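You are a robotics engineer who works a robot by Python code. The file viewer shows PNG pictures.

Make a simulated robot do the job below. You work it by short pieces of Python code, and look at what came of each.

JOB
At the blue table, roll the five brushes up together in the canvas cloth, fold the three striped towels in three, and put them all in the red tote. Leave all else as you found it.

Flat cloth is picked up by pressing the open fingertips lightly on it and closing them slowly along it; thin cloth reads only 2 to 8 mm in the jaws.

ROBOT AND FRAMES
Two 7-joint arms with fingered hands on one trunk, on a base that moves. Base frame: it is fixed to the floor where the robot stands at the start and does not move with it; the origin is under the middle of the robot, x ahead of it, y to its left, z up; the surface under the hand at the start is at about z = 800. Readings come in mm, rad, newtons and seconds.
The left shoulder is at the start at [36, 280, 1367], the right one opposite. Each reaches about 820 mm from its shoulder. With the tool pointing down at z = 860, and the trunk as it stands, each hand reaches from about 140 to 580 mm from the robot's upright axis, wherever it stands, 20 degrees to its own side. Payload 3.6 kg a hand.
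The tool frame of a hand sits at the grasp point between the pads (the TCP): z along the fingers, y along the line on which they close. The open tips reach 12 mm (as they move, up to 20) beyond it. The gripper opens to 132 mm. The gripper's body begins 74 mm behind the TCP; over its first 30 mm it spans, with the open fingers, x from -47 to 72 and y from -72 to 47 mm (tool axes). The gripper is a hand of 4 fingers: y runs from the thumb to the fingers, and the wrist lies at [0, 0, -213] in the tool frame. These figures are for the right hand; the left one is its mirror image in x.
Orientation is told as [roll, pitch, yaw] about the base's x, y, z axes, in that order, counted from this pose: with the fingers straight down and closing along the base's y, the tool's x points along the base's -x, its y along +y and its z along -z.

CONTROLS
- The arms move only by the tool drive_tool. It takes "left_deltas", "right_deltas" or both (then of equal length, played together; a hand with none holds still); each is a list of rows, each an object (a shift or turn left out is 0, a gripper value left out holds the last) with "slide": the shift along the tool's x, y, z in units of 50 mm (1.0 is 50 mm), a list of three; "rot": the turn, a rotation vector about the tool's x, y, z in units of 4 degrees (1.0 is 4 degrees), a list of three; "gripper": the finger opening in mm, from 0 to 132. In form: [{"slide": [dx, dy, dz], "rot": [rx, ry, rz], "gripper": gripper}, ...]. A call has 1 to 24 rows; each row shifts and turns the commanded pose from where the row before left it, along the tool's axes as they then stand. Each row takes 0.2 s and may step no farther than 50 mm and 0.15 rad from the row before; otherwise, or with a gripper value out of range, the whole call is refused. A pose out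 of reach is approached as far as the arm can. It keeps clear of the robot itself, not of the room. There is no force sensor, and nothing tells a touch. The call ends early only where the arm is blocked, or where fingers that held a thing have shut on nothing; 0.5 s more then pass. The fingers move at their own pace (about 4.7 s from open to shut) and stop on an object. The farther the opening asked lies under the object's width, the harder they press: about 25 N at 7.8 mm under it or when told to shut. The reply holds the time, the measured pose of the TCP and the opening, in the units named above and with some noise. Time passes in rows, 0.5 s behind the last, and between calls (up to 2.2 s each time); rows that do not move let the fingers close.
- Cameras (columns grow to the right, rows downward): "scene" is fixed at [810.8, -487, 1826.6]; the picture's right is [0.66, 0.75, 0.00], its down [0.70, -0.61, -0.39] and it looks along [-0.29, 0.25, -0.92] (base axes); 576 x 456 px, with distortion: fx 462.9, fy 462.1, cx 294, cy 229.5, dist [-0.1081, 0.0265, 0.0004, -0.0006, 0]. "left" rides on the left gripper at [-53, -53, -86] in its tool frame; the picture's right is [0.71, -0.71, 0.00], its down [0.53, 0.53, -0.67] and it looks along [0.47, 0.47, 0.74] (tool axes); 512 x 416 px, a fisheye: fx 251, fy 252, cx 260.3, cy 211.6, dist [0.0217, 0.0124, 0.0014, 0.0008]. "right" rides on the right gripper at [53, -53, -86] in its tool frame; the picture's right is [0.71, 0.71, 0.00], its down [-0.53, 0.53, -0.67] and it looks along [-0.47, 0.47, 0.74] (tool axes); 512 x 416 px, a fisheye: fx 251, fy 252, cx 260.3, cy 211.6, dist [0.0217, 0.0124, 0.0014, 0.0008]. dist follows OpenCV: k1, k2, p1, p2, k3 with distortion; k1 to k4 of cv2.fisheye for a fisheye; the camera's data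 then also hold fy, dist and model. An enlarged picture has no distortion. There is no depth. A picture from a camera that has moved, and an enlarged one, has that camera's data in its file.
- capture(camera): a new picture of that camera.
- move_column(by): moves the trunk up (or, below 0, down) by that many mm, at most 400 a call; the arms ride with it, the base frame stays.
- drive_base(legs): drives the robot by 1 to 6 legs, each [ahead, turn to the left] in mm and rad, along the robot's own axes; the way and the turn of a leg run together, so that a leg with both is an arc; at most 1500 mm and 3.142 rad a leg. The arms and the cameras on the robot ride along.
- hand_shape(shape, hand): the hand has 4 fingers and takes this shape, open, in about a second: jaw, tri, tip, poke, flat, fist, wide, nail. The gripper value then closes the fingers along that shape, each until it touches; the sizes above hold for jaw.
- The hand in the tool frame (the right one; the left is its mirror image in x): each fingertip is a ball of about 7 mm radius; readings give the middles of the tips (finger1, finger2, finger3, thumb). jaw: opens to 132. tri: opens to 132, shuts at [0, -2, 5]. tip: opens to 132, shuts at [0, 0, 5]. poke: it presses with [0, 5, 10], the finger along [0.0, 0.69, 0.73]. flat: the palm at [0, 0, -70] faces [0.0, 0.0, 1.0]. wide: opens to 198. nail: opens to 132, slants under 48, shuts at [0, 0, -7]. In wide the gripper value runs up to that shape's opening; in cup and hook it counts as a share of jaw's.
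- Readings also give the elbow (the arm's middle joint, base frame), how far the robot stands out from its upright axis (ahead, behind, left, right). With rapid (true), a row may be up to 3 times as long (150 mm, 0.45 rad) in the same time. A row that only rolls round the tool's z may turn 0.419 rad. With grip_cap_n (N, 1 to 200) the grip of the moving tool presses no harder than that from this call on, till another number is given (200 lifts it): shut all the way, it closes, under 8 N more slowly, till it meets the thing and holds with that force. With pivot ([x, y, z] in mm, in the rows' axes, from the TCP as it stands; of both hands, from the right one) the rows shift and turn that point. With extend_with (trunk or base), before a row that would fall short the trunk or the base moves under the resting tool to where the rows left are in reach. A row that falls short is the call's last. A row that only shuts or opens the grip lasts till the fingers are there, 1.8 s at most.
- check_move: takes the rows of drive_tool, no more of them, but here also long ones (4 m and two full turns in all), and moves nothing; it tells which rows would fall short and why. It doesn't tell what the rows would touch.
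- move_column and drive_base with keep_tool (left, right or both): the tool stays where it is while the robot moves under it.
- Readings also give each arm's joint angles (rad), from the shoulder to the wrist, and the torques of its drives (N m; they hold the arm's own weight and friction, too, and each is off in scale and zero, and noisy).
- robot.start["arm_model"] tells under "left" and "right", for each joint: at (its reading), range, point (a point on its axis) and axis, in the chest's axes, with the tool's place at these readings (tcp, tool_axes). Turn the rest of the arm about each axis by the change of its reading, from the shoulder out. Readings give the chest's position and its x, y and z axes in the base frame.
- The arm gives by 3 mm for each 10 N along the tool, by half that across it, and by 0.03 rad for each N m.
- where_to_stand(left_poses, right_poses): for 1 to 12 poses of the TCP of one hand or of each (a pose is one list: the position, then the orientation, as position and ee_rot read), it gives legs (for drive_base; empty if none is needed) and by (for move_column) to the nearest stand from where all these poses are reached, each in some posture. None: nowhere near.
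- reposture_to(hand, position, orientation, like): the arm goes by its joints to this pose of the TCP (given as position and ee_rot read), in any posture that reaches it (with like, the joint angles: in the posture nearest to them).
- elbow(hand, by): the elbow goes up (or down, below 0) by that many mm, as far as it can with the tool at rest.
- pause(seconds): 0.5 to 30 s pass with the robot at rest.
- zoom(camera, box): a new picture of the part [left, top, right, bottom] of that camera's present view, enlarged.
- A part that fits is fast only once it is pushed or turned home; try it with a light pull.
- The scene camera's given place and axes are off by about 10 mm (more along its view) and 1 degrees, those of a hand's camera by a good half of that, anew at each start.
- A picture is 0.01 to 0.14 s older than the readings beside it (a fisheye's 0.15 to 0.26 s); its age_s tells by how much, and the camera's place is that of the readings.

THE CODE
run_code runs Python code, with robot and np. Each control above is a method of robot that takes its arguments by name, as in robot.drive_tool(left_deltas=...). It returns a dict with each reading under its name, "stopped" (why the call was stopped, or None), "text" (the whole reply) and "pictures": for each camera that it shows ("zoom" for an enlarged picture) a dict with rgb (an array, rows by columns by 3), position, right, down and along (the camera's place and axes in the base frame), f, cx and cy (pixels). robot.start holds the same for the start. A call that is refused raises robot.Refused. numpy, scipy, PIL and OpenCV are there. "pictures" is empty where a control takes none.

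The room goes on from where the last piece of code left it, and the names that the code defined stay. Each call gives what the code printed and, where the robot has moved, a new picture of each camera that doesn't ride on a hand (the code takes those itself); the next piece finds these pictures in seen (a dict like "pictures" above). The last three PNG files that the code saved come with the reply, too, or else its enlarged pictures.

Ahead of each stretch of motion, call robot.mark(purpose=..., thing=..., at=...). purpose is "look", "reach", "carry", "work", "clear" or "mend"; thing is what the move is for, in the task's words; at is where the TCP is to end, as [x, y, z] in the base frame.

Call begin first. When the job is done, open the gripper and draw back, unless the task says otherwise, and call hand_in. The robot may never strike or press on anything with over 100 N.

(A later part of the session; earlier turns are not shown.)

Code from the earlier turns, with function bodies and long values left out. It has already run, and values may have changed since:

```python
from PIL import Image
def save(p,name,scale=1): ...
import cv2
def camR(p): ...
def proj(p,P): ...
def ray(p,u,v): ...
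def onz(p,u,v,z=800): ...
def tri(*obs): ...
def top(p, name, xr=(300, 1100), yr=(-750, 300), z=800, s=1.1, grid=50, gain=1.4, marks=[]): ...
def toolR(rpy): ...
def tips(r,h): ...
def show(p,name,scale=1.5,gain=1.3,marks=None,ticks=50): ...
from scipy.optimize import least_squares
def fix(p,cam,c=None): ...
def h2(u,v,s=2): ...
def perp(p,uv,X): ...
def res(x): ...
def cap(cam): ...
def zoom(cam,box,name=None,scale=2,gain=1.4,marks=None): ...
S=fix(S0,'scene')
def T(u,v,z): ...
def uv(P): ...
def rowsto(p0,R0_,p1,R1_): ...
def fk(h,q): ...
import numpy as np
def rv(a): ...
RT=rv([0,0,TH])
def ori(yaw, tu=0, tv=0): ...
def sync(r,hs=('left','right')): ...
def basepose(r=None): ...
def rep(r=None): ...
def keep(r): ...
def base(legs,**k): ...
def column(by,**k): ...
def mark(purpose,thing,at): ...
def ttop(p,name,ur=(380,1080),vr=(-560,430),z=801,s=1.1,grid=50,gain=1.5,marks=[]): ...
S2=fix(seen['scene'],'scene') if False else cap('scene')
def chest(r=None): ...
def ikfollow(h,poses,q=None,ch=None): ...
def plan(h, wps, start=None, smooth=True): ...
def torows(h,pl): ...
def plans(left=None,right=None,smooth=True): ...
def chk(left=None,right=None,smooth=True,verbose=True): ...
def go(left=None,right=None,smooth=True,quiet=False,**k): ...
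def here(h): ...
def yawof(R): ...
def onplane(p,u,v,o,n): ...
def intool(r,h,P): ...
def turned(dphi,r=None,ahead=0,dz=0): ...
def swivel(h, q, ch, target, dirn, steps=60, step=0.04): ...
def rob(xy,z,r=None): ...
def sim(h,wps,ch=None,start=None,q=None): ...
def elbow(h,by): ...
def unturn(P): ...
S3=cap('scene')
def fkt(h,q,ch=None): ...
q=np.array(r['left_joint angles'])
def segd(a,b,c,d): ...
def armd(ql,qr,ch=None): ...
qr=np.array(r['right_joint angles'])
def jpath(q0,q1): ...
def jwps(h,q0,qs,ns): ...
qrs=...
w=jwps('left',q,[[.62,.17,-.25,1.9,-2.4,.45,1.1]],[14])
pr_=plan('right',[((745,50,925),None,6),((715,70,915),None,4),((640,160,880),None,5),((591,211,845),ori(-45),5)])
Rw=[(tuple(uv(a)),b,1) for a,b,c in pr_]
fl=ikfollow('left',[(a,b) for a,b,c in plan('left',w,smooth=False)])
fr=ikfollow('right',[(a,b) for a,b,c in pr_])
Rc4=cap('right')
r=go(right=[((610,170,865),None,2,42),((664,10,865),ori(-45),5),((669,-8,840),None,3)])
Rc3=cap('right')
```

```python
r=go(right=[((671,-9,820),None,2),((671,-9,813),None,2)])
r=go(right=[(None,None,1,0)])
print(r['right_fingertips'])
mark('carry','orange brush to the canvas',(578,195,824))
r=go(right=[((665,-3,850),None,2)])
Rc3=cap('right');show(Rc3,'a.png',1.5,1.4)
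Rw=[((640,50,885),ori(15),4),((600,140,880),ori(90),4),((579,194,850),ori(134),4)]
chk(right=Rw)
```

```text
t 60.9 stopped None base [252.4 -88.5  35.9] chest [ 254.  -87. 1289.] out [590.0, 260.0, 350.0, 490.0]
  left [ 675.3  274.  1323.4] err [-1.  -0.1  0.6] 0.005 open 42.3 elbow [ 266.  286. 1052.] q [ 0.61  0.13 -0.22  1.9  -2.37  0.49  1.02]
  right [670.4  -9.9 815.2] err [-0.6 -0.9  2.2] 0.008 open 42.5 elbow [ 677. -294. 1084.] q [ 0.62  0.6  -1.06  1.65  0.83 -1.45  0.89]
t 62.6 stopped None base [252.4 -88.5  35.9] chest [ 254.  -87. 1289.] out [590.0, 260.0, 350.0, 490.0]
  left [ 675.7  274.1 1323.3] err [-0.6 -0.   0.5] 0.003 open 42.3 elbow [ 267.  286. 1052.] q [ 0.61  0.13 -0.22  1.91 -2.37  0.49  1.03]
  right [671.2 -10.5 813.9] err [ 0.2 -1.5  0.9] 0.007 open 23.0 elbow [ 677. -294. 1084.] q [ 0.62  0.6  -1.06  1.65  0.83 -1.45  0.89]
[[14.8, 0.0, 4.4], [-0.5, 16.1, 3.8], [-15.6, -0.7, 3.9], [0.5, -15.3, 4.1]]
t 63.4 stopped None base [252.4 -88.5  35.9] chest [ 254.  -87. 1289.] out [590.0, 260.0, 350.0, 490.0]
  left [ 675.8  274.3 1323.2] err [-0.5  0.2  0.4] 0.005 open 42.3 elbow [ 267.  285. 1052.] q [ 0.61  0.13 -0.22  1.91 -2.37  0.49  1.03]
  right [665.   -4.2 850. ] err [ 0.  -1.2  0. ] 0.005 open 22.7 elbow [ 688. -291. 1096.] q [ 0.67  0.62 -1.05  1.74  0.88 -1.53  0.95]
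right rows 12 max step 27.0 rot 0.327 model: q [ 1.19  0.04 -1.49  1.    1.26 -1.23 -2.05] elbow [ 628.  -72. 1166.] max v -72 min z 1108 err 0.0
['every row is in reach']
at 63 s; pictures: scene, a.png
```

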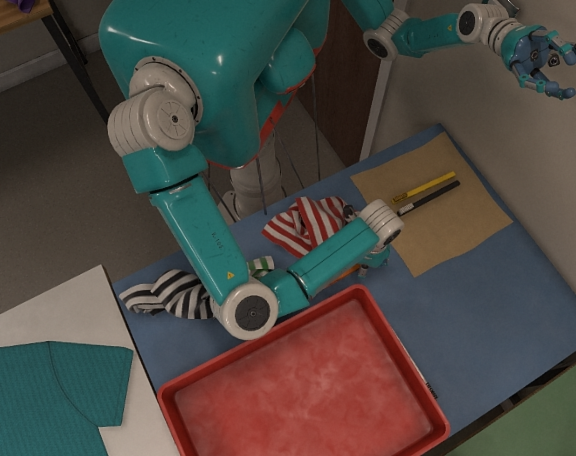

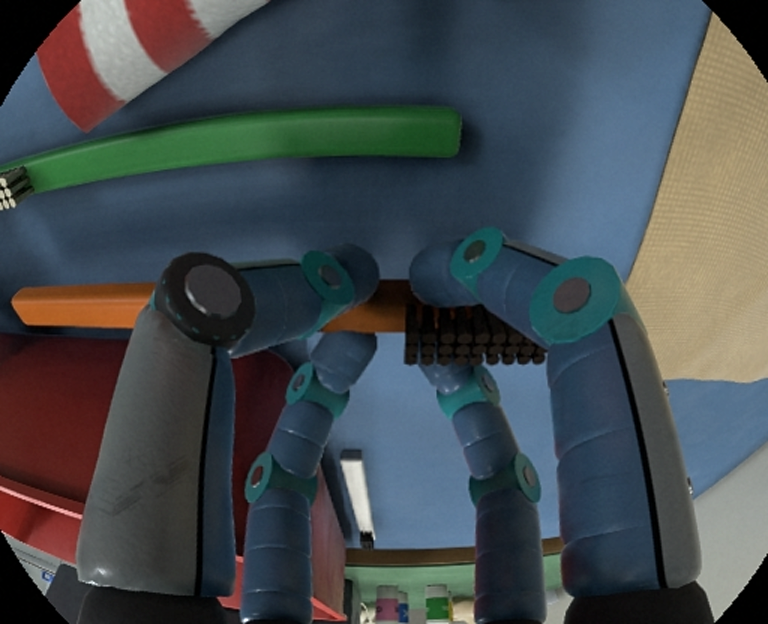

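```python
Sn=cap('scene')
def totechk(Sn):
    o=[]
    for (c,rr) in ((358,292),(437,425),(168,392)):
        a=cv2.cvtColor(S['rgb'][rr-16:rr+16,c-16:c+16].astype('uint8'),cv2.COLOR_RGB2GRAY).astype('float32');b=cv2.cvtColor(Sn['rgb'][rr-16:rr+16,c-16:c+16].astype('uint8'),cv2.COLOR_RGB2GRAY).astype('float32')
        o.append(np.round(cv2.phaseCorrelate(a,b,cv2.createHanningWindow((32,32),cv2.CV_32F))[0],1))
    print('tote px shift',o)
totechk(Sn)
zoom('scene',[330,270,470,440],'a.png')
Rw=[((655,15,912),ori(-40),2),((630,70,915),ori(30),4),((600,140,890),ori(95),4),((579,194,850),ori(134),3)]
chk(right=Rw)
r=go(right=Rw,rapid=True)
Rc3=cap('right');show(Rc3,'b.png',2,1.4);ttop(Rc3,'c.png',ur=(500,660),vr=(100,380),z=811,s=3.5,grid=20,marks=list(uv(tips(r,'right'))));
```

```text
tote px shift [array([1.3, 2.6]), array([1.7, 2.3]), array([0.5, 0.5])]
right rows 13 max step 41.9 rot 0.305 model: q [ 1.18  0.04 -1.47  1.    1.25 -1.24 -2.05] elbow [ 628.  -72. 1165.] max v -72 min z 1110 err 0.0
['every row is in reach']
t 66.4 stopped None base [252.4 -88.5  35.9] chest [ 254.  -86. 1289.] out [590.0, 260.0, 350.0, 350.0]
  left [ 675.7  274.8 1323. ] err [-0.6  0.7  0.2] 0.003 open 42.3 elbow [ 267.  285. 1052.] q [ 0.61  0.13 -0.21  1.91 -2.37  0.49  1.03]
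  right [578.4 193.7 850. ] err [-0.6 -0.3  0. ] 0.005 open 22.7 elbow [ 629.  -74. 1164.] q [ 1.17  0.04 -1.46  1.    1.23 -1.26 -2.05]
at 66 s; pictures: scene, a.png, b.png, c.png
```

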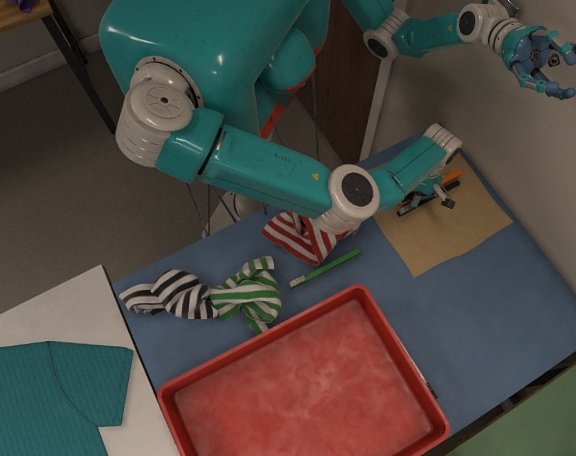

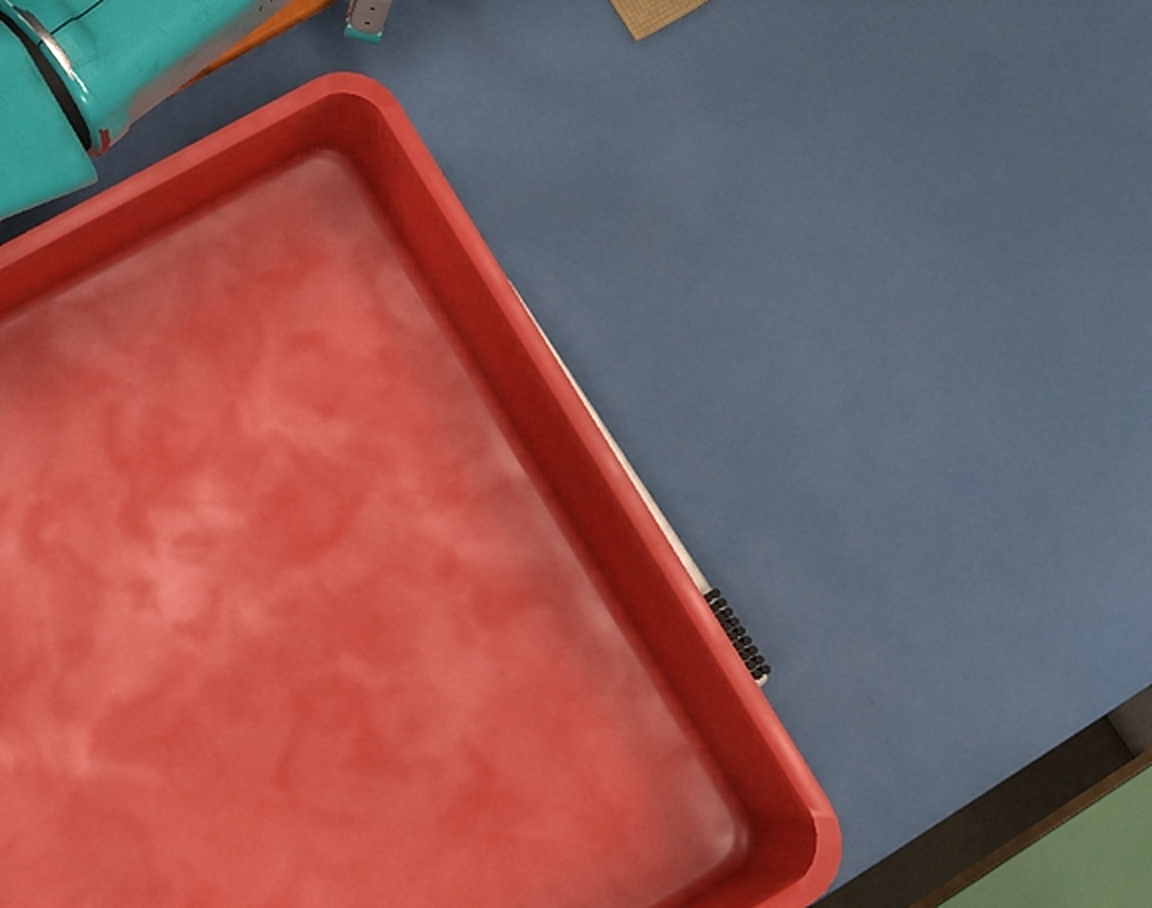

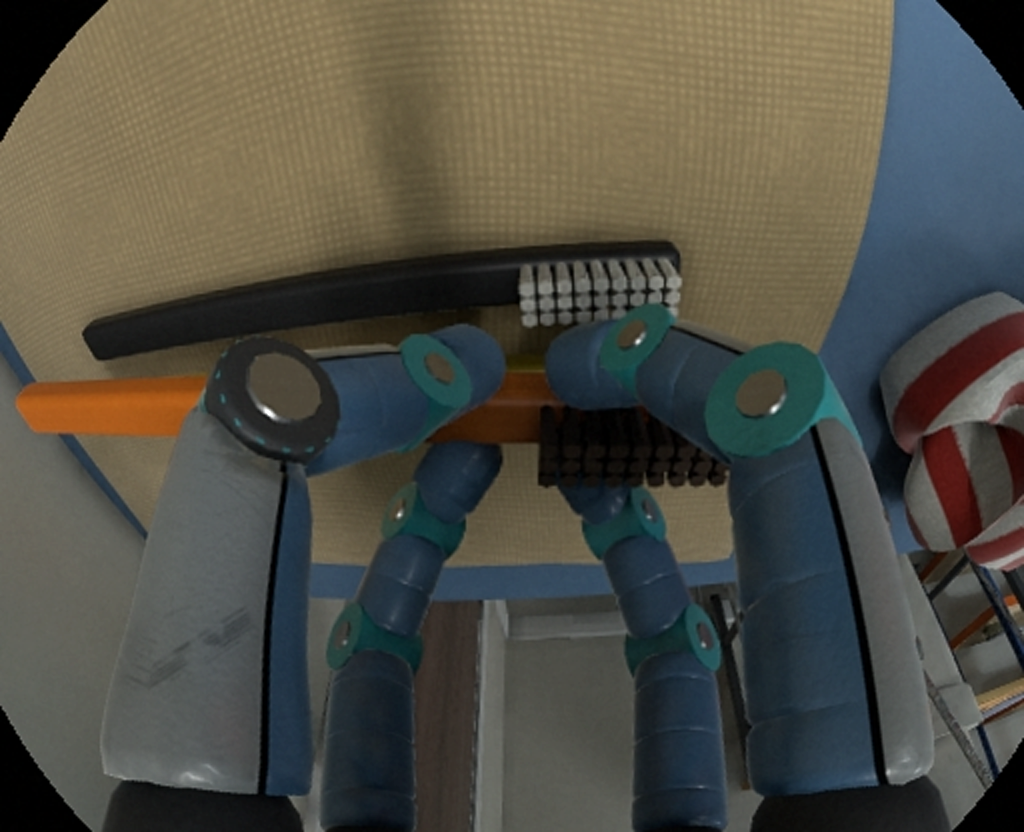

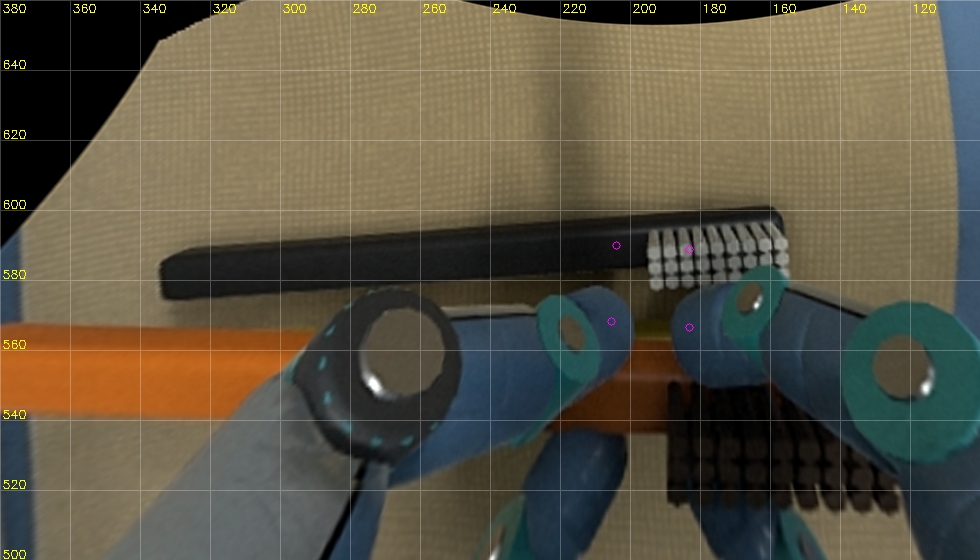

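```python
for n_,s_ in (('t5',S2),('t44',S3),('now',cap('scene'))): print(n_,end=' ');totechk(s_)
Zs=zoom('scene',[380,150,480,230],'a.png',marks=tips(r,'right'))
ttop(Zs,'b.png',ur=(500,660),vr=(100,380),z=810,s=3.5,grid=20);ttop(Sn,'c.png',ur=(420,780),vr=(60,420),z=810,s=3,grid=20);
```

```text
t5 tote px shift [array([-0.1,  0. ]), array([-0.1,  0.1]), array([0.1, 0. ])]
t44 tote px shift [array([0.8, 0.7]), array([1.1, 0.9]), array([0.4, 0.2])]
now tote px shift [array([1.3, 2.7]), array([1.8, 2. ]), array([0.5, 0.4])]
at 66 s; pictures: a.png, b.png, c.png
```

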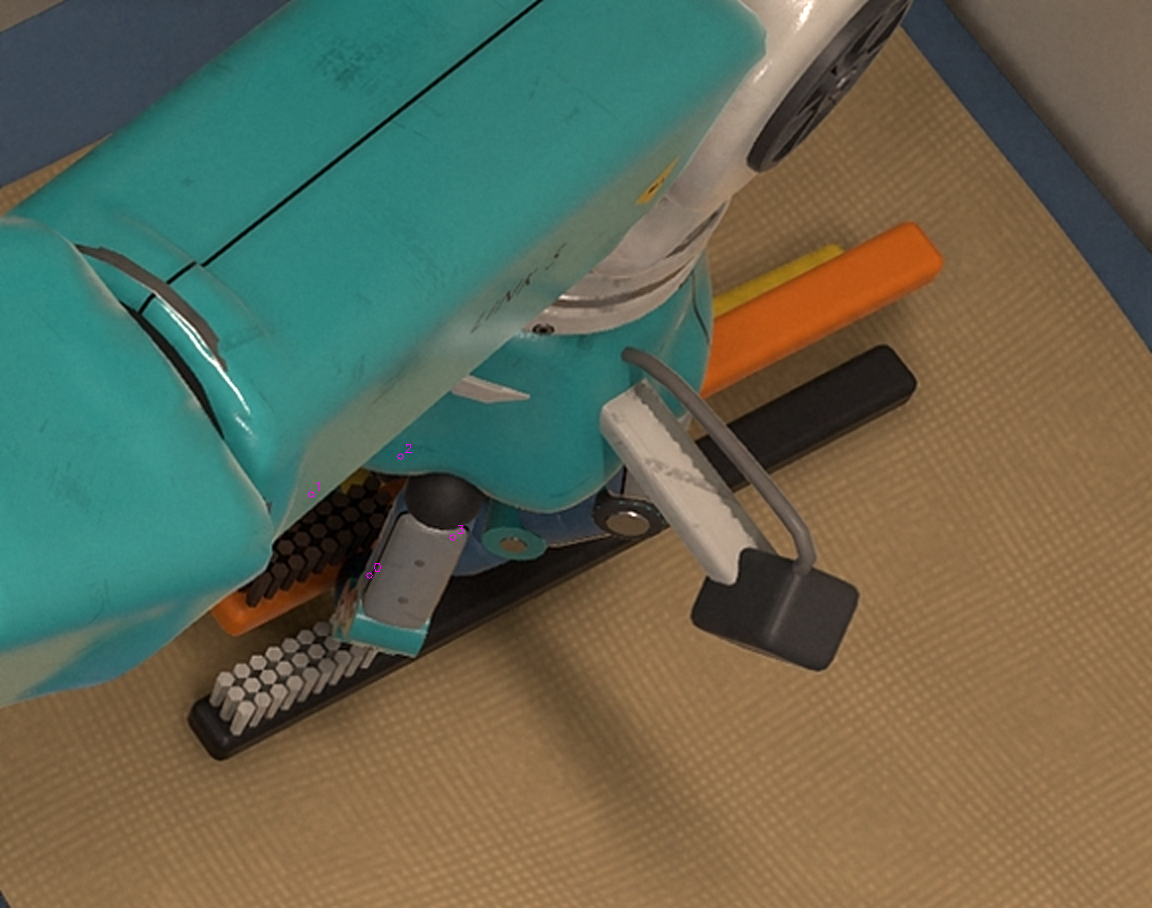

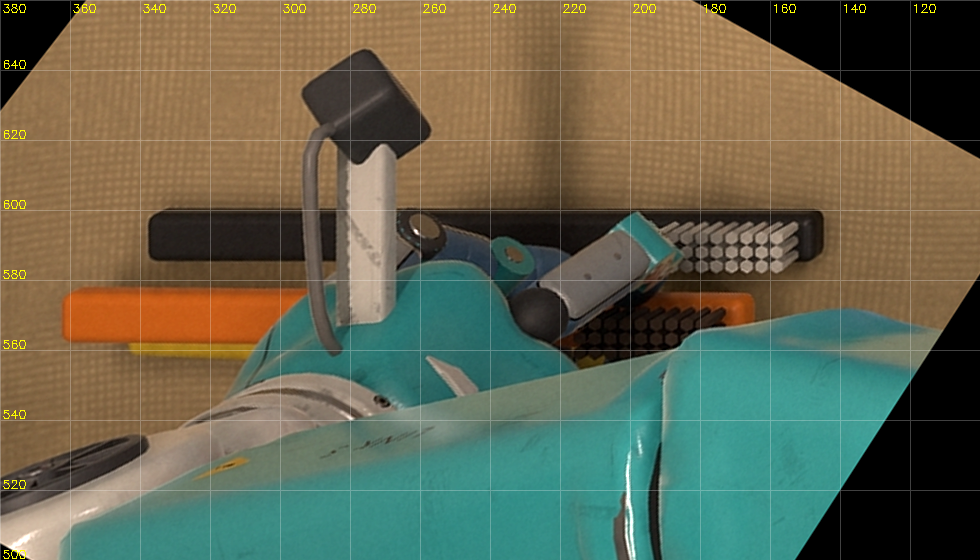

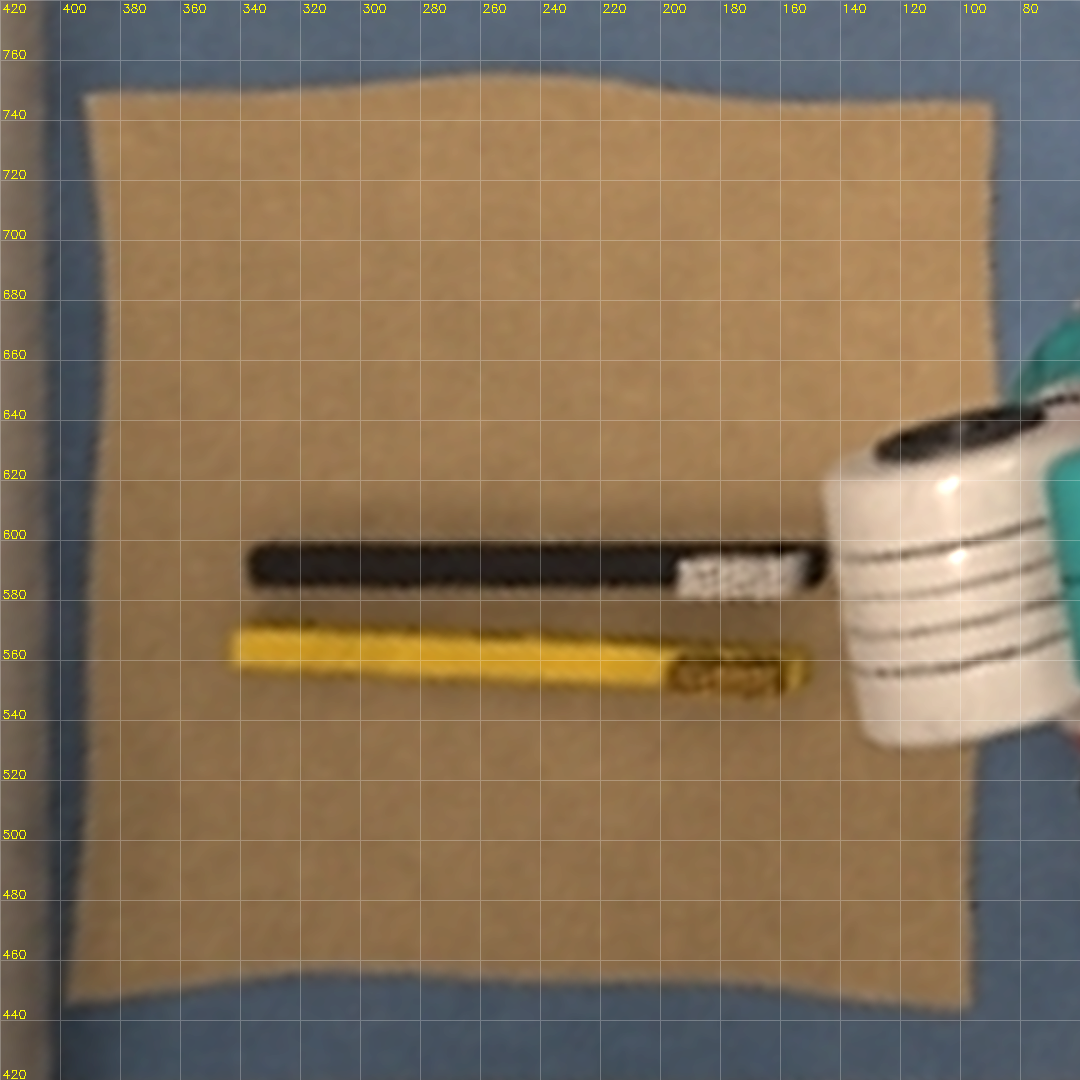

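```python
Rc3=cap('right');ttop(Rc3,'c.png',ur=(500,660),vr=(100,380),z=810,s=3.5,grid=20,marks=list(uv(tips(r,'right'))));ttop(Rc3,'b.png',ur=(500,660),vr=(100,380),z=846,s=3.5,grid=20,marks=list(uv(tips(r,'right'))));
```

```text
at 66 s; pictures: c.png, b.png
```

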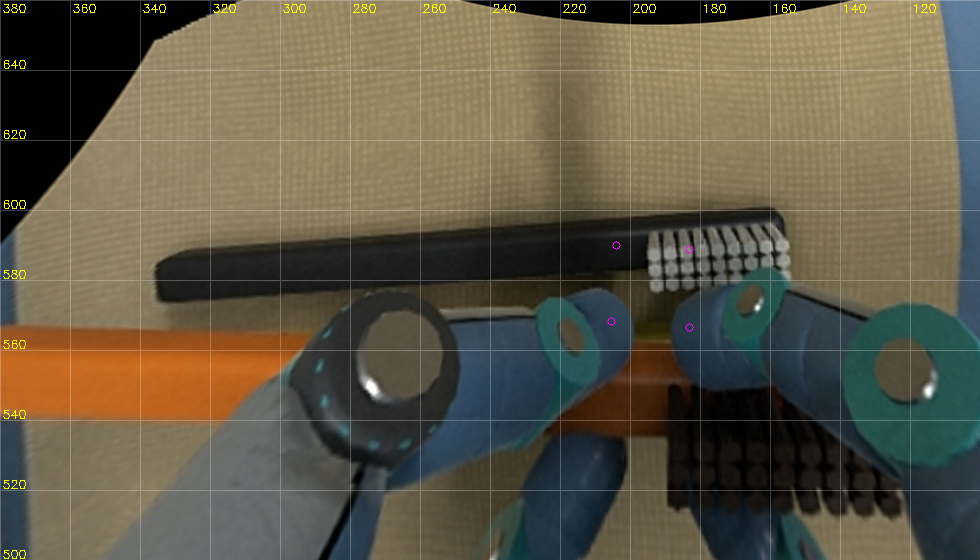

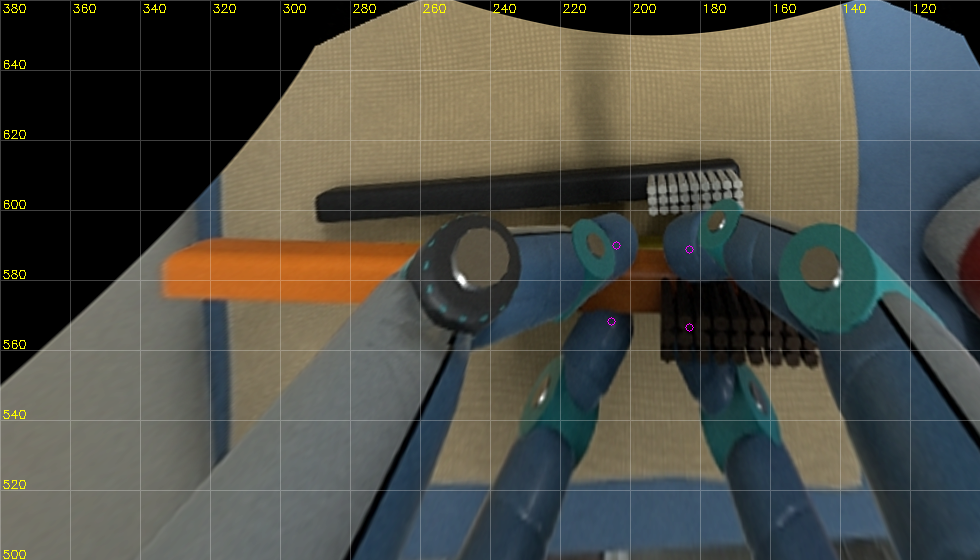

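```python
def outline(p,name,lines,scale=2,gain=1.4):
    im=np.clip(cv2.resize(p['rgb'].astype('uint8'),None,fx=scale,fy=scale,interpolation=cv2.INTER_CUBIC)*float(gain),0,255).astype('uint8').copy()
    for L in lines:
        L=np.array(L,float)
        for a,b in zip(L,L[1:]):
            P=np.array([T(*(a+(b-a)*s)) for s in np.linspace(0,1,60)]);w=(proj(p,P)+.5)*scale
            for c in w:
                if abs(c).max()<3000: cv2.circle(im,(int(c[0]),int(c[1])),1,(255,0,255),-1)
    Image.fromarray(im).save(name)
TAB=[(414.5,411,801),(414.5,-540,801),(1075,-540,801),(1075,411,801),(414.5,411,801)]
CAN=[(441,101.6,802),(520,101,802),(600,90,802),(746,92.7,802),(746,180,802),(755,255,802),(748,396.5,802),(670,390,802),(445.6,402,802),(454,310,802),(450,180,802),(441,101.6,802)]
BLK=[(586,146,811),(599,146,811),(599,336,811),(586,336,811),(586,146,811)]
outline(Rc3,'a.png',[TAB,CAN,BLK]);outline(Rc4,'b.png',[TAB,CAN,BLK])
Sn=cap('scene');ttop(Sn,'c.png',ur=(420,780),vr=(60,420),z=802,s=3,grid=20);
```

```text
at 66 s; pictures: a.png, b.png, c.png
```

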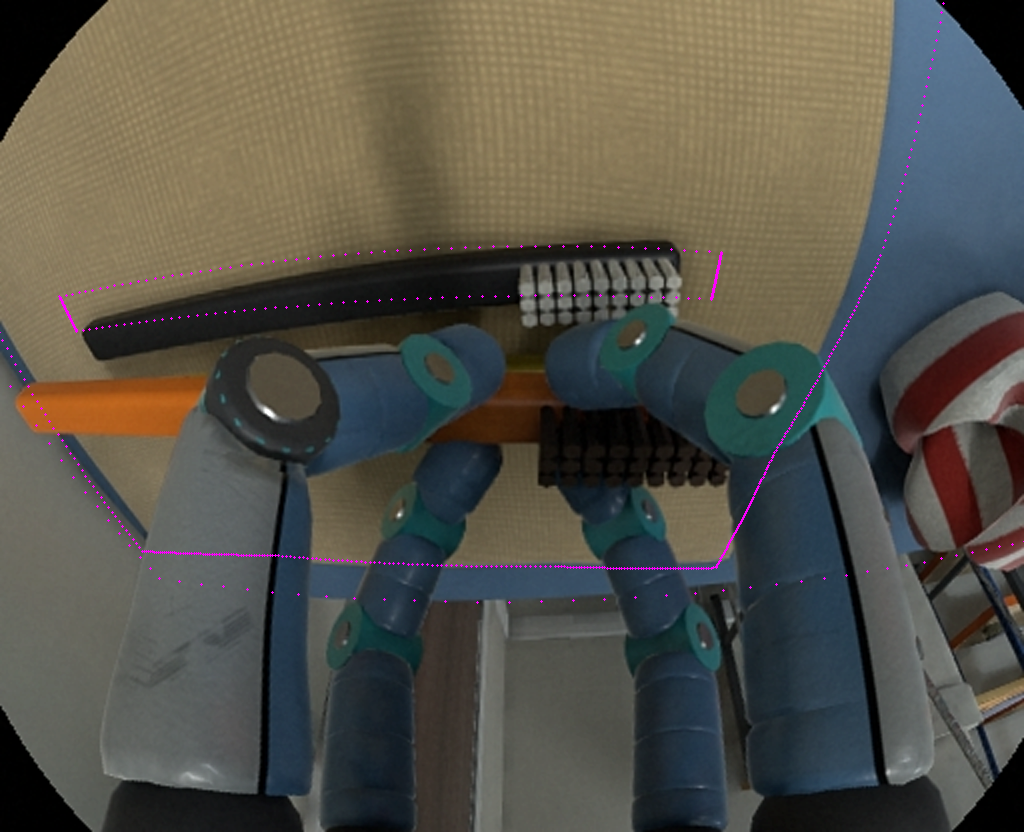

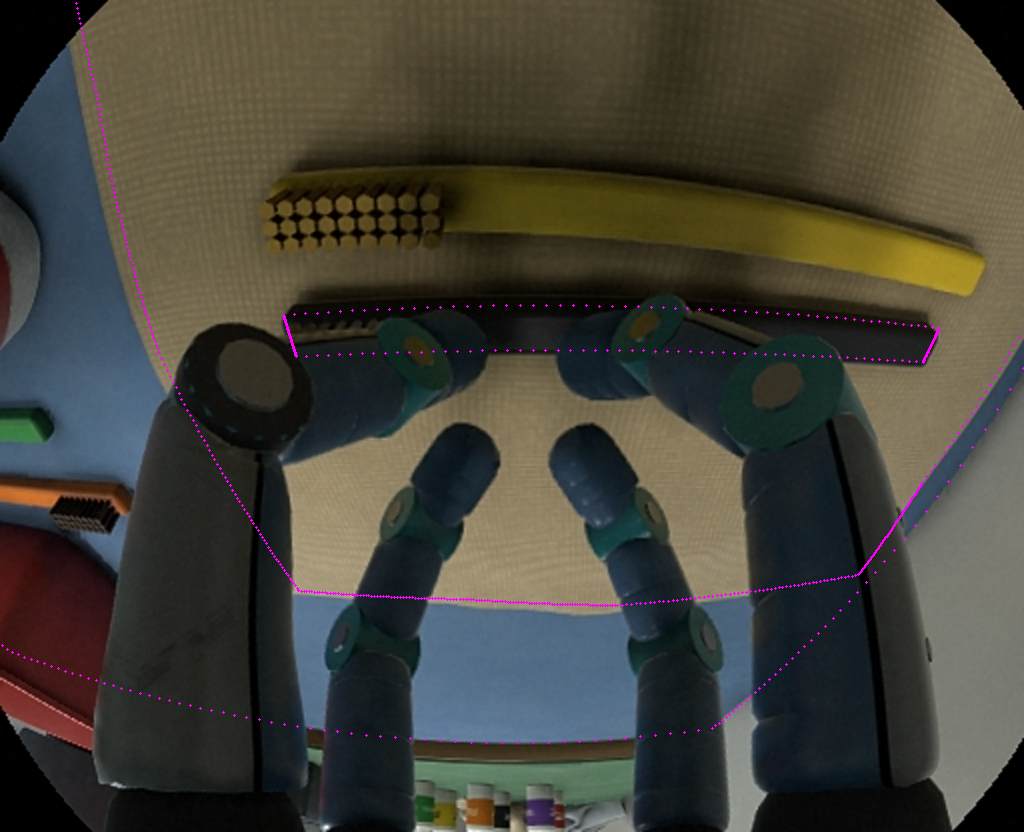

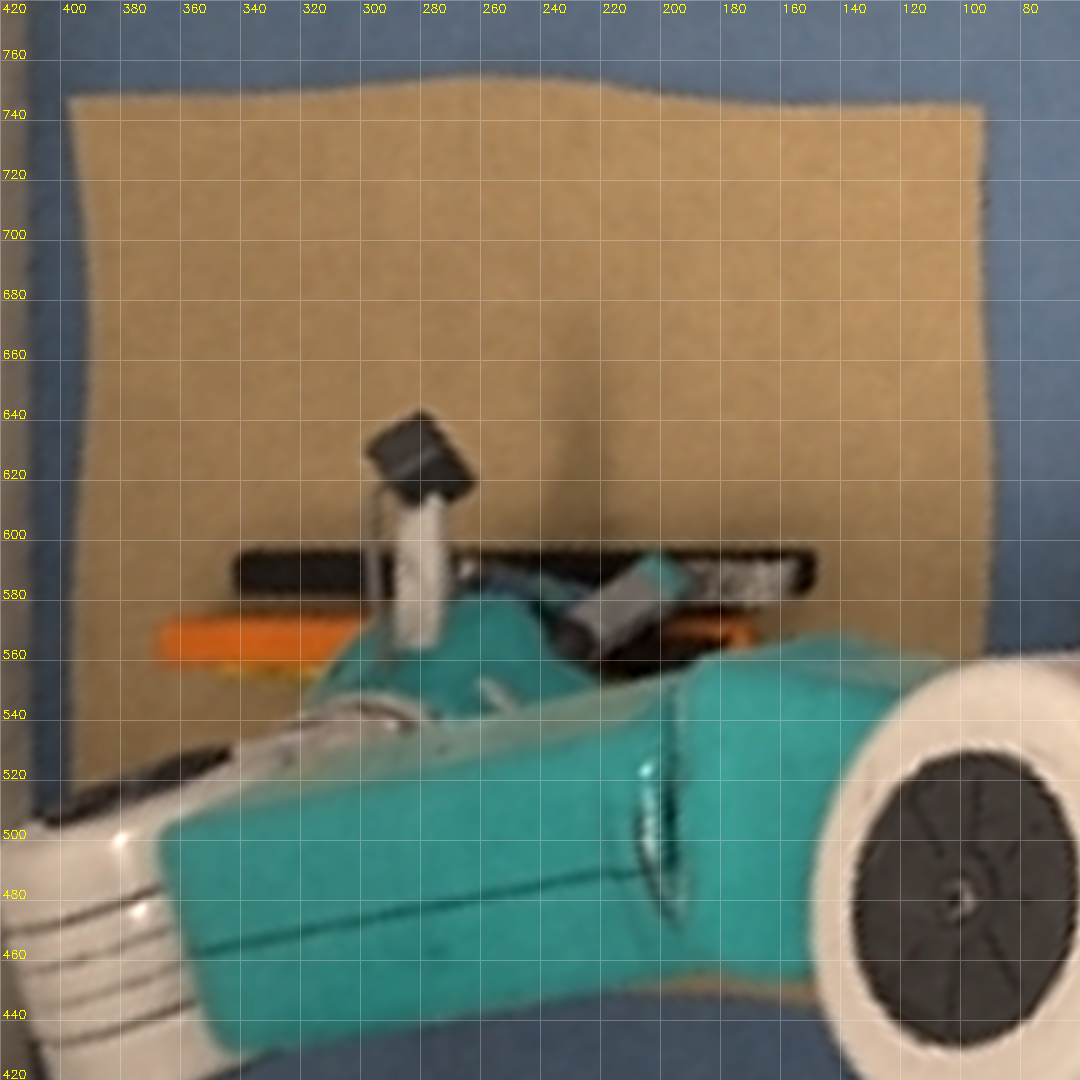

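```python
def fitpose(p,ptsobs,lineobs,prior=(15,.06)):
    def mod(x):
        q=dict(p);q['position']=p['position']+RT@x[:3];M=RT@rv(x[3:])@RT.T
        for k in ('right','down','along'): q[k]=M@p[k]
        return q
    def rs(x):
        q=mod(x);o=[]
        for P,a in ptsobs: o+=list(proj(q,T(*P))-np.array(h2(*a)))
        for L,a in lineobs:
            L=np.array(L,float);P=np.concatenate([[T(*(c+(d-c)*s)) for s in np.linspace(0,1,300)] for c,d in zip(L,L[1:])]);w=proj(q,P);i=np.argmin(np.linalg.norm(w-h2(*a),axis=1));i=min(max(i,1),len(w)-2)
            t_=w[i+1]-w[i-1];t_/=np.linalg.norm(t_);e=w[i]-h2(*a);o.append(e[0]*t_[1]-e[1]*t_[0])
        return np.r_[o,x[:3]/prior[0],x[3:]/prior[1]]
    s=least_squares(rs,np.zeros(6),x_scale=[1,1,1,.01,.01,.01],diff_step=None);print('shift',s.x[:3],'rot deg',np.degrees(s.x[3:]),'res',np.round(s.fun[:-6],1));return mod(s.x)
RE=[(441,99,802),(500,99,802),(560,92,802),(610,89,802),(700,92,802)]
q_=fitpose(Rc3,[((592.5,336,810),(94,346)),((593,154,823),(673,292)),((593,187,823),(528,296))],
 [(RE,(894,5)),(RE,(880,160)),(RE,(830,335)),([TAB[0],TAB[1]],(320,598)),([TAB[0],TAB[1]],(600,597)),([TAB[0],TAB[1]],(730,583)),([TAB[0],TAB[3]],(143,538)),([TAB[0],TAB[3]],(2,360)),([(450,150,802),(450,220,802),(454,310,802)],(500,566))])
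outline(q_,'a.png',[TAB,CAN,BLK])
```

```text
shift [  3.057 -11.477   5.134] rot deg [ 0.662 -0.467 -4.928] res [-0.6 -0.2 -0.8 -1.   0.5  1.1 -0.9  0.7 -0.3 -1.1  0.7  0.5  0.4 -1.1  0.2]
at 66 s; pictures: a.png
```

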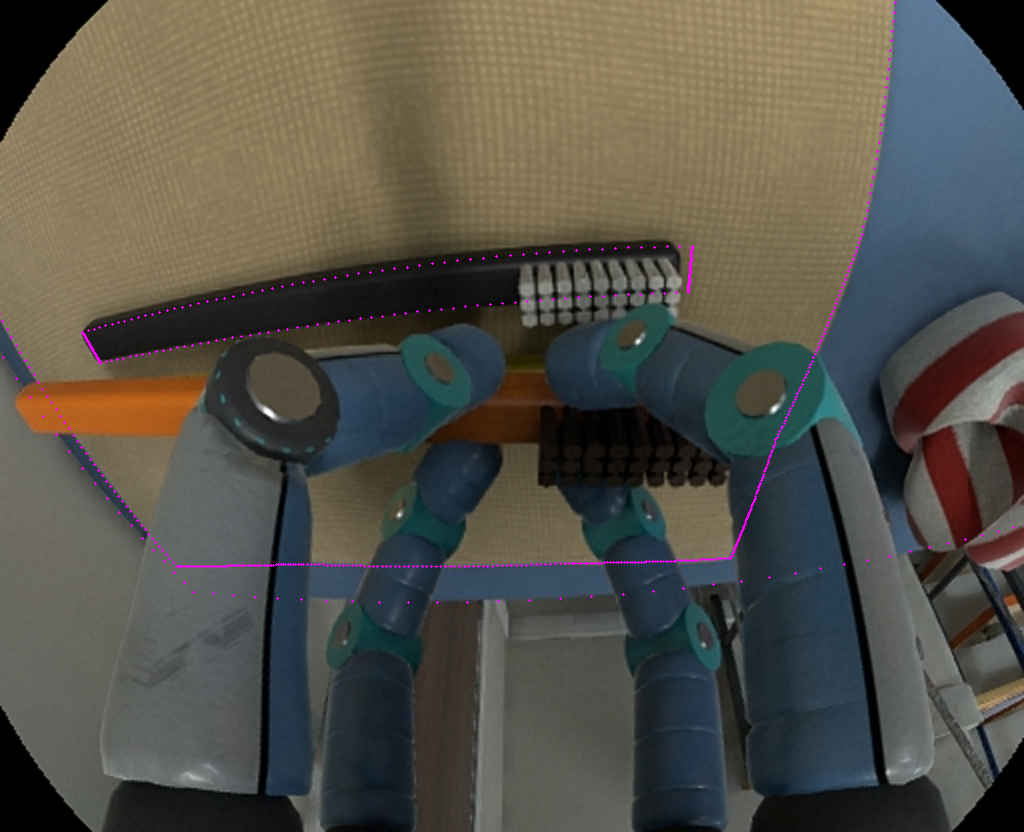

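```python
for nm,pp in (('told',Rc3),('fit',q_)):
    X,e=tri((pp,*h2(22,402)),(Zs,*h2(928,240)));print(nm,'orange end',uv(X),e)
    X,e=tri((pp,*h2(293,388)),(Zs,*h2(628,522)));print(nm,'thumb pin',uv(X),e)
    X,e=tri((pp,*h2(438,368)),(Zs,*h2(514,544)));print(nm,'thumb pin2',uv(X),e)
raw=robot.capture(camera='right')['pictures']['right']
print(uv(raw['position']),uv(raw['right']),uv(Rc3['position']),r['right_ee_rot'],yawof(toolR(r['right_ee_rot'])))
rawpos=np.array(r['right_position'])+toolR(r['right_ee_rot'])@np.array([53,-53,-86]);print(uv(rawpos))
show(Zs,'a.png',2,1.4,marks=[rawpos,Rc3['position'],q_['position']])
```

```text
told orange end [577.994 344.899 836.917] [0.9, 0.9]
told thumb pin [616.325 217.246 885.256] [0.7, 0.7]
told thumb pin2 [602.262 206.395 862.672] [0.4, 0.4]
fit orange end [586.633 342.467 841.986] [7.9, 7.9]
fit thumb pin [614.367 217.873 880.01 ] [2.8, 2.8]
fit thumb pin2 [605.408 201.024 868.311] [2.1, 2.1]
[653.885 193.117 936.4  ] [-0.018 -1.     0.006] [643.538 195.253 920.302] [0.005, 0.002, 2.122] 133.9816441267607
[653.525 192.81  935.84 ]
at 66 s; pictures: a.png
```

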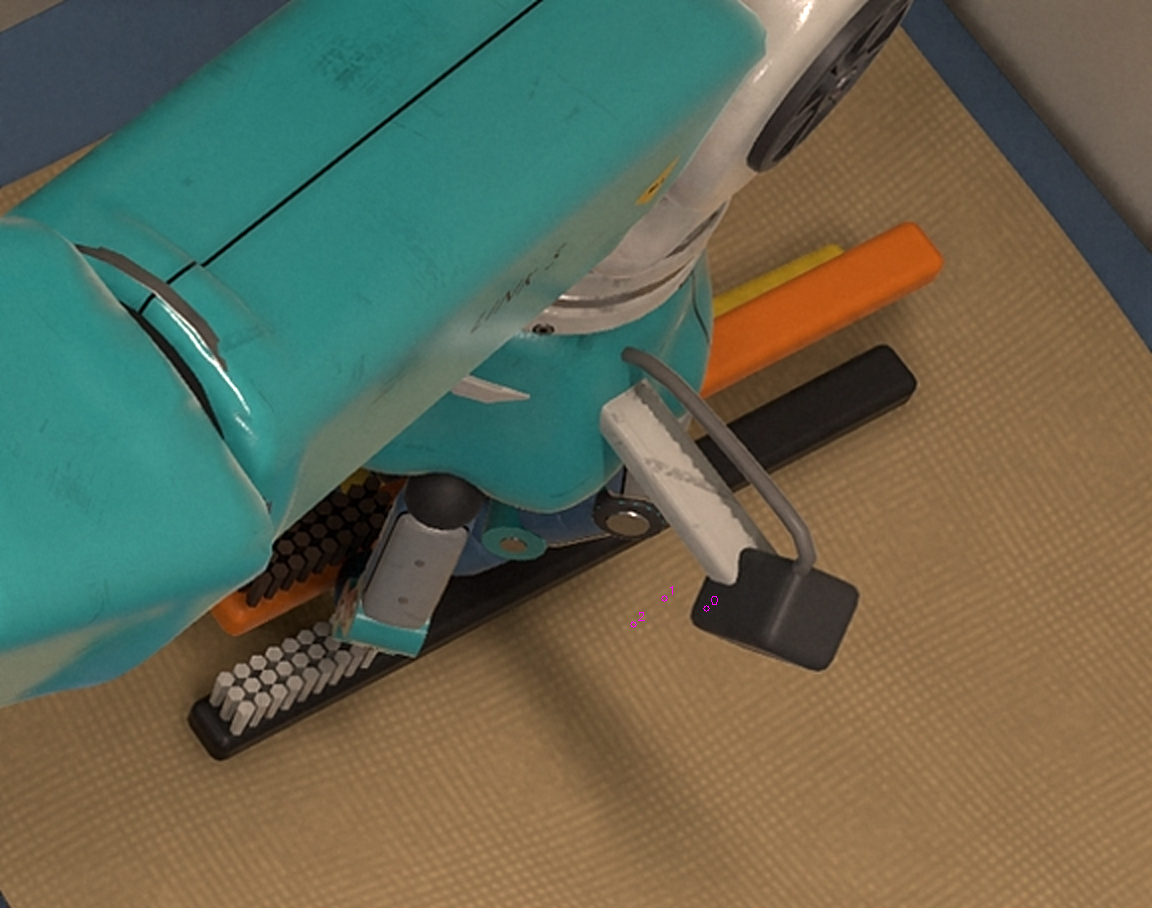

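```python
r=go(right=[((577,210,833),ori(133.3),2),((577,211,824.5),None,2)])
mark('clear','orange brush',(577,211,855))
r=go(right=[(None,None,1,30)],quiet=True)
mark('reach','green brush',(626,-35,815))
r=go(right=[((577,209,858),None,2,40),((600,110,885),ori(60),4),((622,-10,880),ori(-30),5),((626,-32,862),ori(-45),2),((626,-32,858),None,2)],rapid=True)
Rc3=cap('right');show(Rc3,'a.png',2,1.4);ttop(Rc3,'c.png',ur=(540,720),vr=(-190,80),z=810,s=3.5,grid=20,marks=list(uv(tips(r,'right'))))
Zs=zoom('scene',[380,150,480,230],'b.png')
```

```text
t 67.7 stopped None base [252.4 -88.5  35.9] chest [ 254.  -87. 1289.] out [590.0, 260.0, 350.0, 360.0]
  left [ 675.7  274.2 1323.2] err [-0.6  0.1  0.4] 0.004 open 42.3 elbow [ 267.  285. 1052.] q [ 0.61  0.13 -0.22  1.91 -2.37  0.49  1.03]
  right [576.5 210.6 825.1] err [-0.5 -0.4  0.6] 0.006 open 22.3 elbow [ 595.  -56. 1153.] q [ 1.15 -0.08 -1.46  0.77  1.23 -1.2  -2.15]
t 72.7 stopped None base [252.4 -88.5  35.9] chest [ 254.  -87. 1288.] out [590.0, 260.0, 350.0, 500.0]
  left [ 675.7  274.3 1323.1] err [-0.6  0.2  0.3] 0.003 open 42.3 elbow [ 267.  285. 1051.] q [ 0.61  0.13 -0.21  1.91 -2.37  0.49  1.03]
  right [625.5 -33.1 857.9] err [-0.5 -1.1 -0.1] 0.005 open 41.8 elbow [ 680. -316. 1086.] q [ 0.59  0.66 -1.05  1.94  0.82 -1.6   1.05]
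at 73 s; pictures: scene, a.png, c.png, b.png
```

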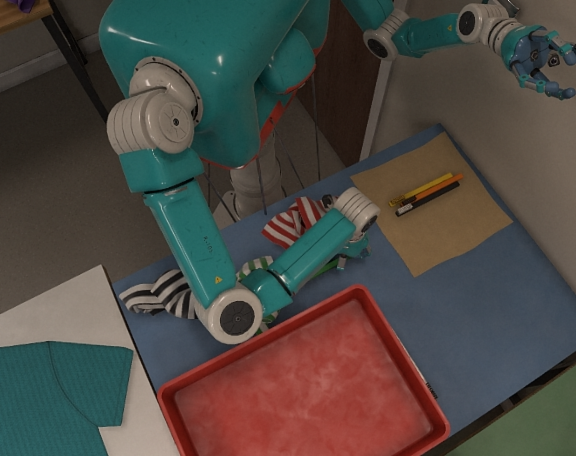

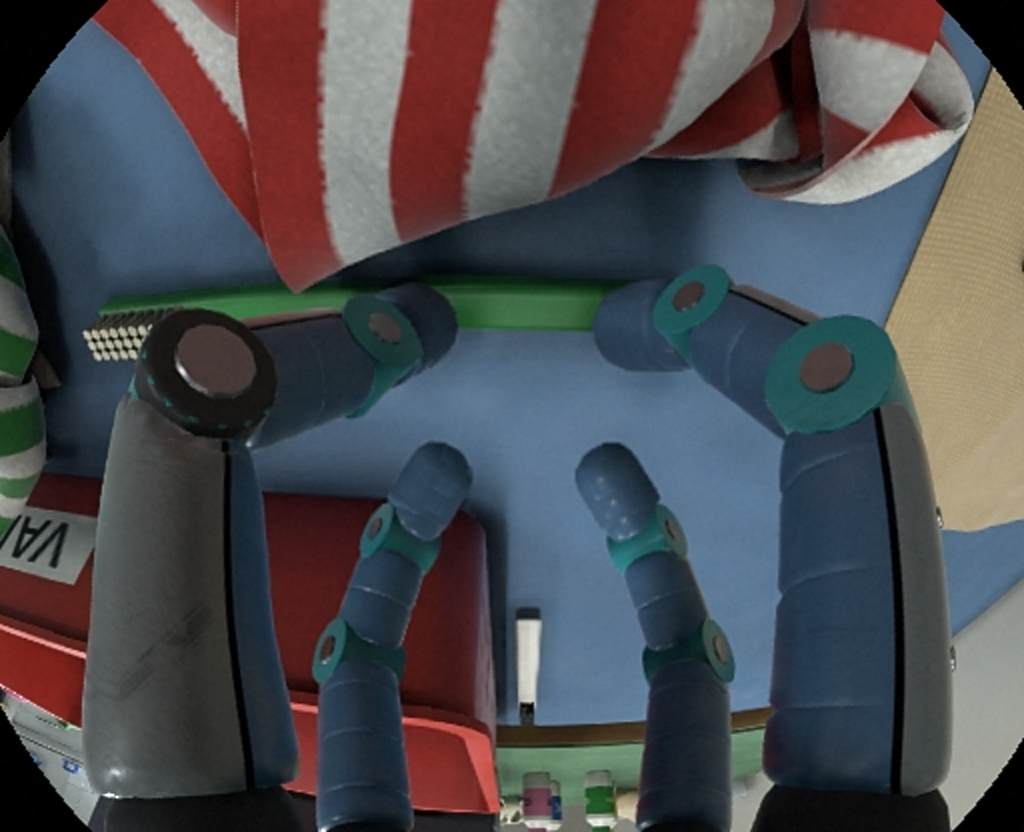

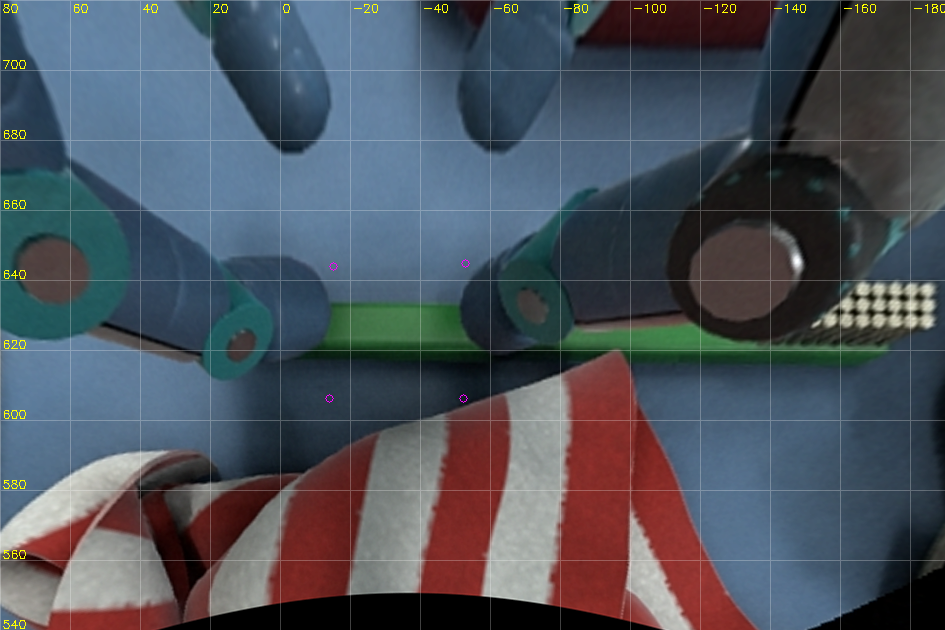

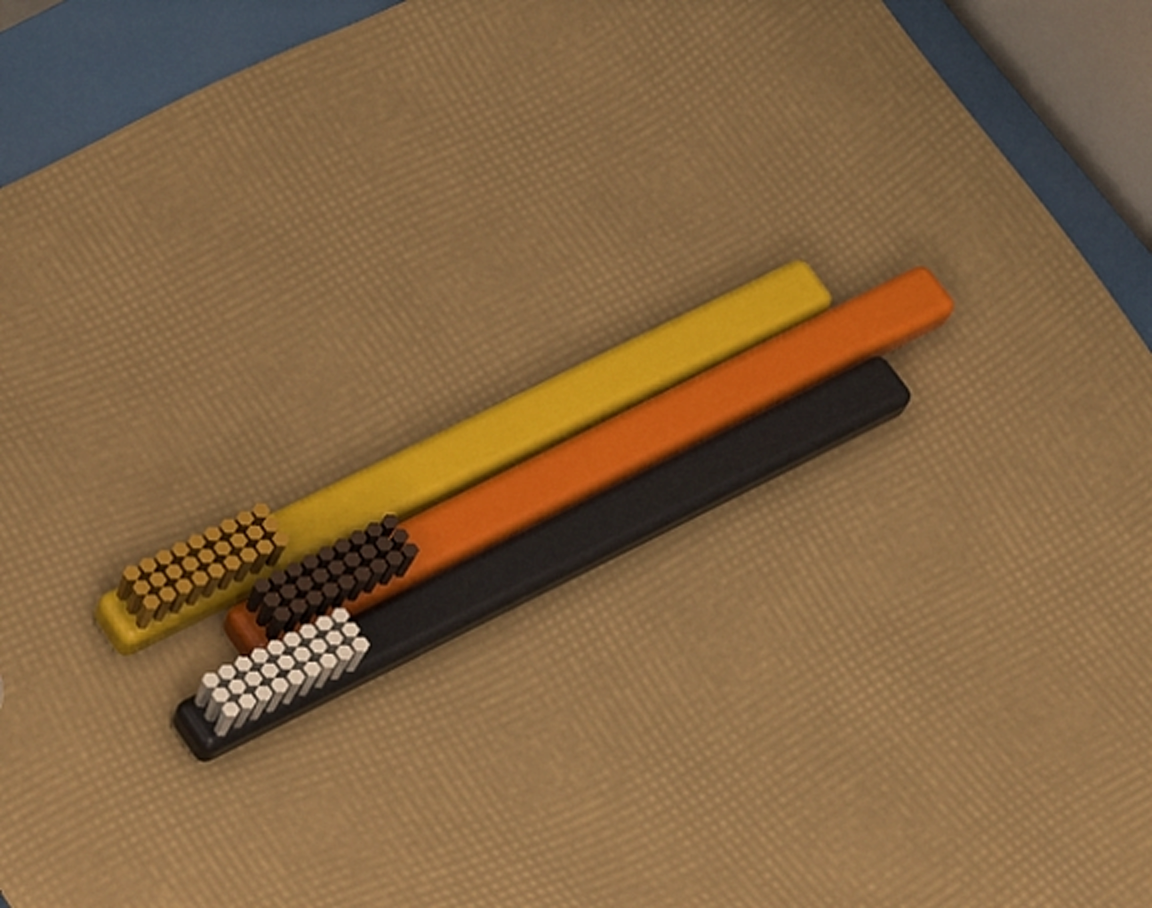

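```python
r=go(right=[((629,-26,830),None,2),((627.5,-26,813.3),None,2)])
r=go(right=[(None,None,1,0)])
print(r['right_fingertips'])
mark('carry','green brush to the canvas',(568,190,838))
r=go(right=[((636,-22,845),None,2),((638,-15,880),None,1)])
Rc3=cap('right');show(Rc3,'a.png',1.5,1.4)
```

```text
t 73.9 stopped None base [252.4 -88.5  35.9] chest [ 254.  -87. 1288.] out [590.0, 260.0, 350.0, 490.0]
  left [ 675.6  274.2 1323.2] err [-0.7  0.1  0.4] 0.004 open 42.3 elbow [ 267.  285. 1051.] q [ 0.61  0.13 -0.21  1.91 -2.37  0.49  1.03]
  right [627.3 -26.6 814.5] err [-0.2 -0.6  1.2] 0.004 open 41.9 elbow [ 667. -310. 1073.] q [ 0.56  0.61 -1.09  1.8   0.76 -1.5   1.  ]
t 74.6 stopped None base [252.4 -88.5  35.9] chest [ 254.  -87. 1288.] out [590.0, 260.0, 350.0, 490.0]
  left [ 675.6  274.4 1323.1] err [-0.6  0.3  0.3] 0.003 open 42.3 elbow [ 267.  285. 1051.] q [ 0.61  0.13 -0.21  1.91 -2.37  0.49  1.03]
  right [627.1 -27.7 813.4] err [-0.4 -1.7  0.1] 0.006 open 31.3 elbow [ 666. -310. 1072.] q [ 0.56  0.61 -1.1   1.8   0.76 -1.49  1.  ]
[[16.5, 0.6, 2.1], [0.2, 16.1, 2.3], [-15.2, 0.0, 2.1], [-0.4, -16.9, 2.5]]
t 76.3 stopped None base [252.4 -88.5  35.9] chest [ 254.  -86. 1288.] out [590.0, 260.0, 350.0, 500.0]
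  left [ 675.7  274.4 1323. ] err [-0.5  0.3  0.2] 0.004 open 42.3 elbow [ 267.  285. 1051.] q [ 0.61  0.13 -0.21  1.91 -2.37  0.49  1.03]
  right [637.4 -15.6 878.9] err [-0.6 -0.6 -1.1] 0.006 open 28.8 elbow [ 687. -300. 1093.] q [ 0.64  0.64 -1.01  1.91  0.87 -1.64  1.03]
at 77 s; pictures: scene, a.png
```

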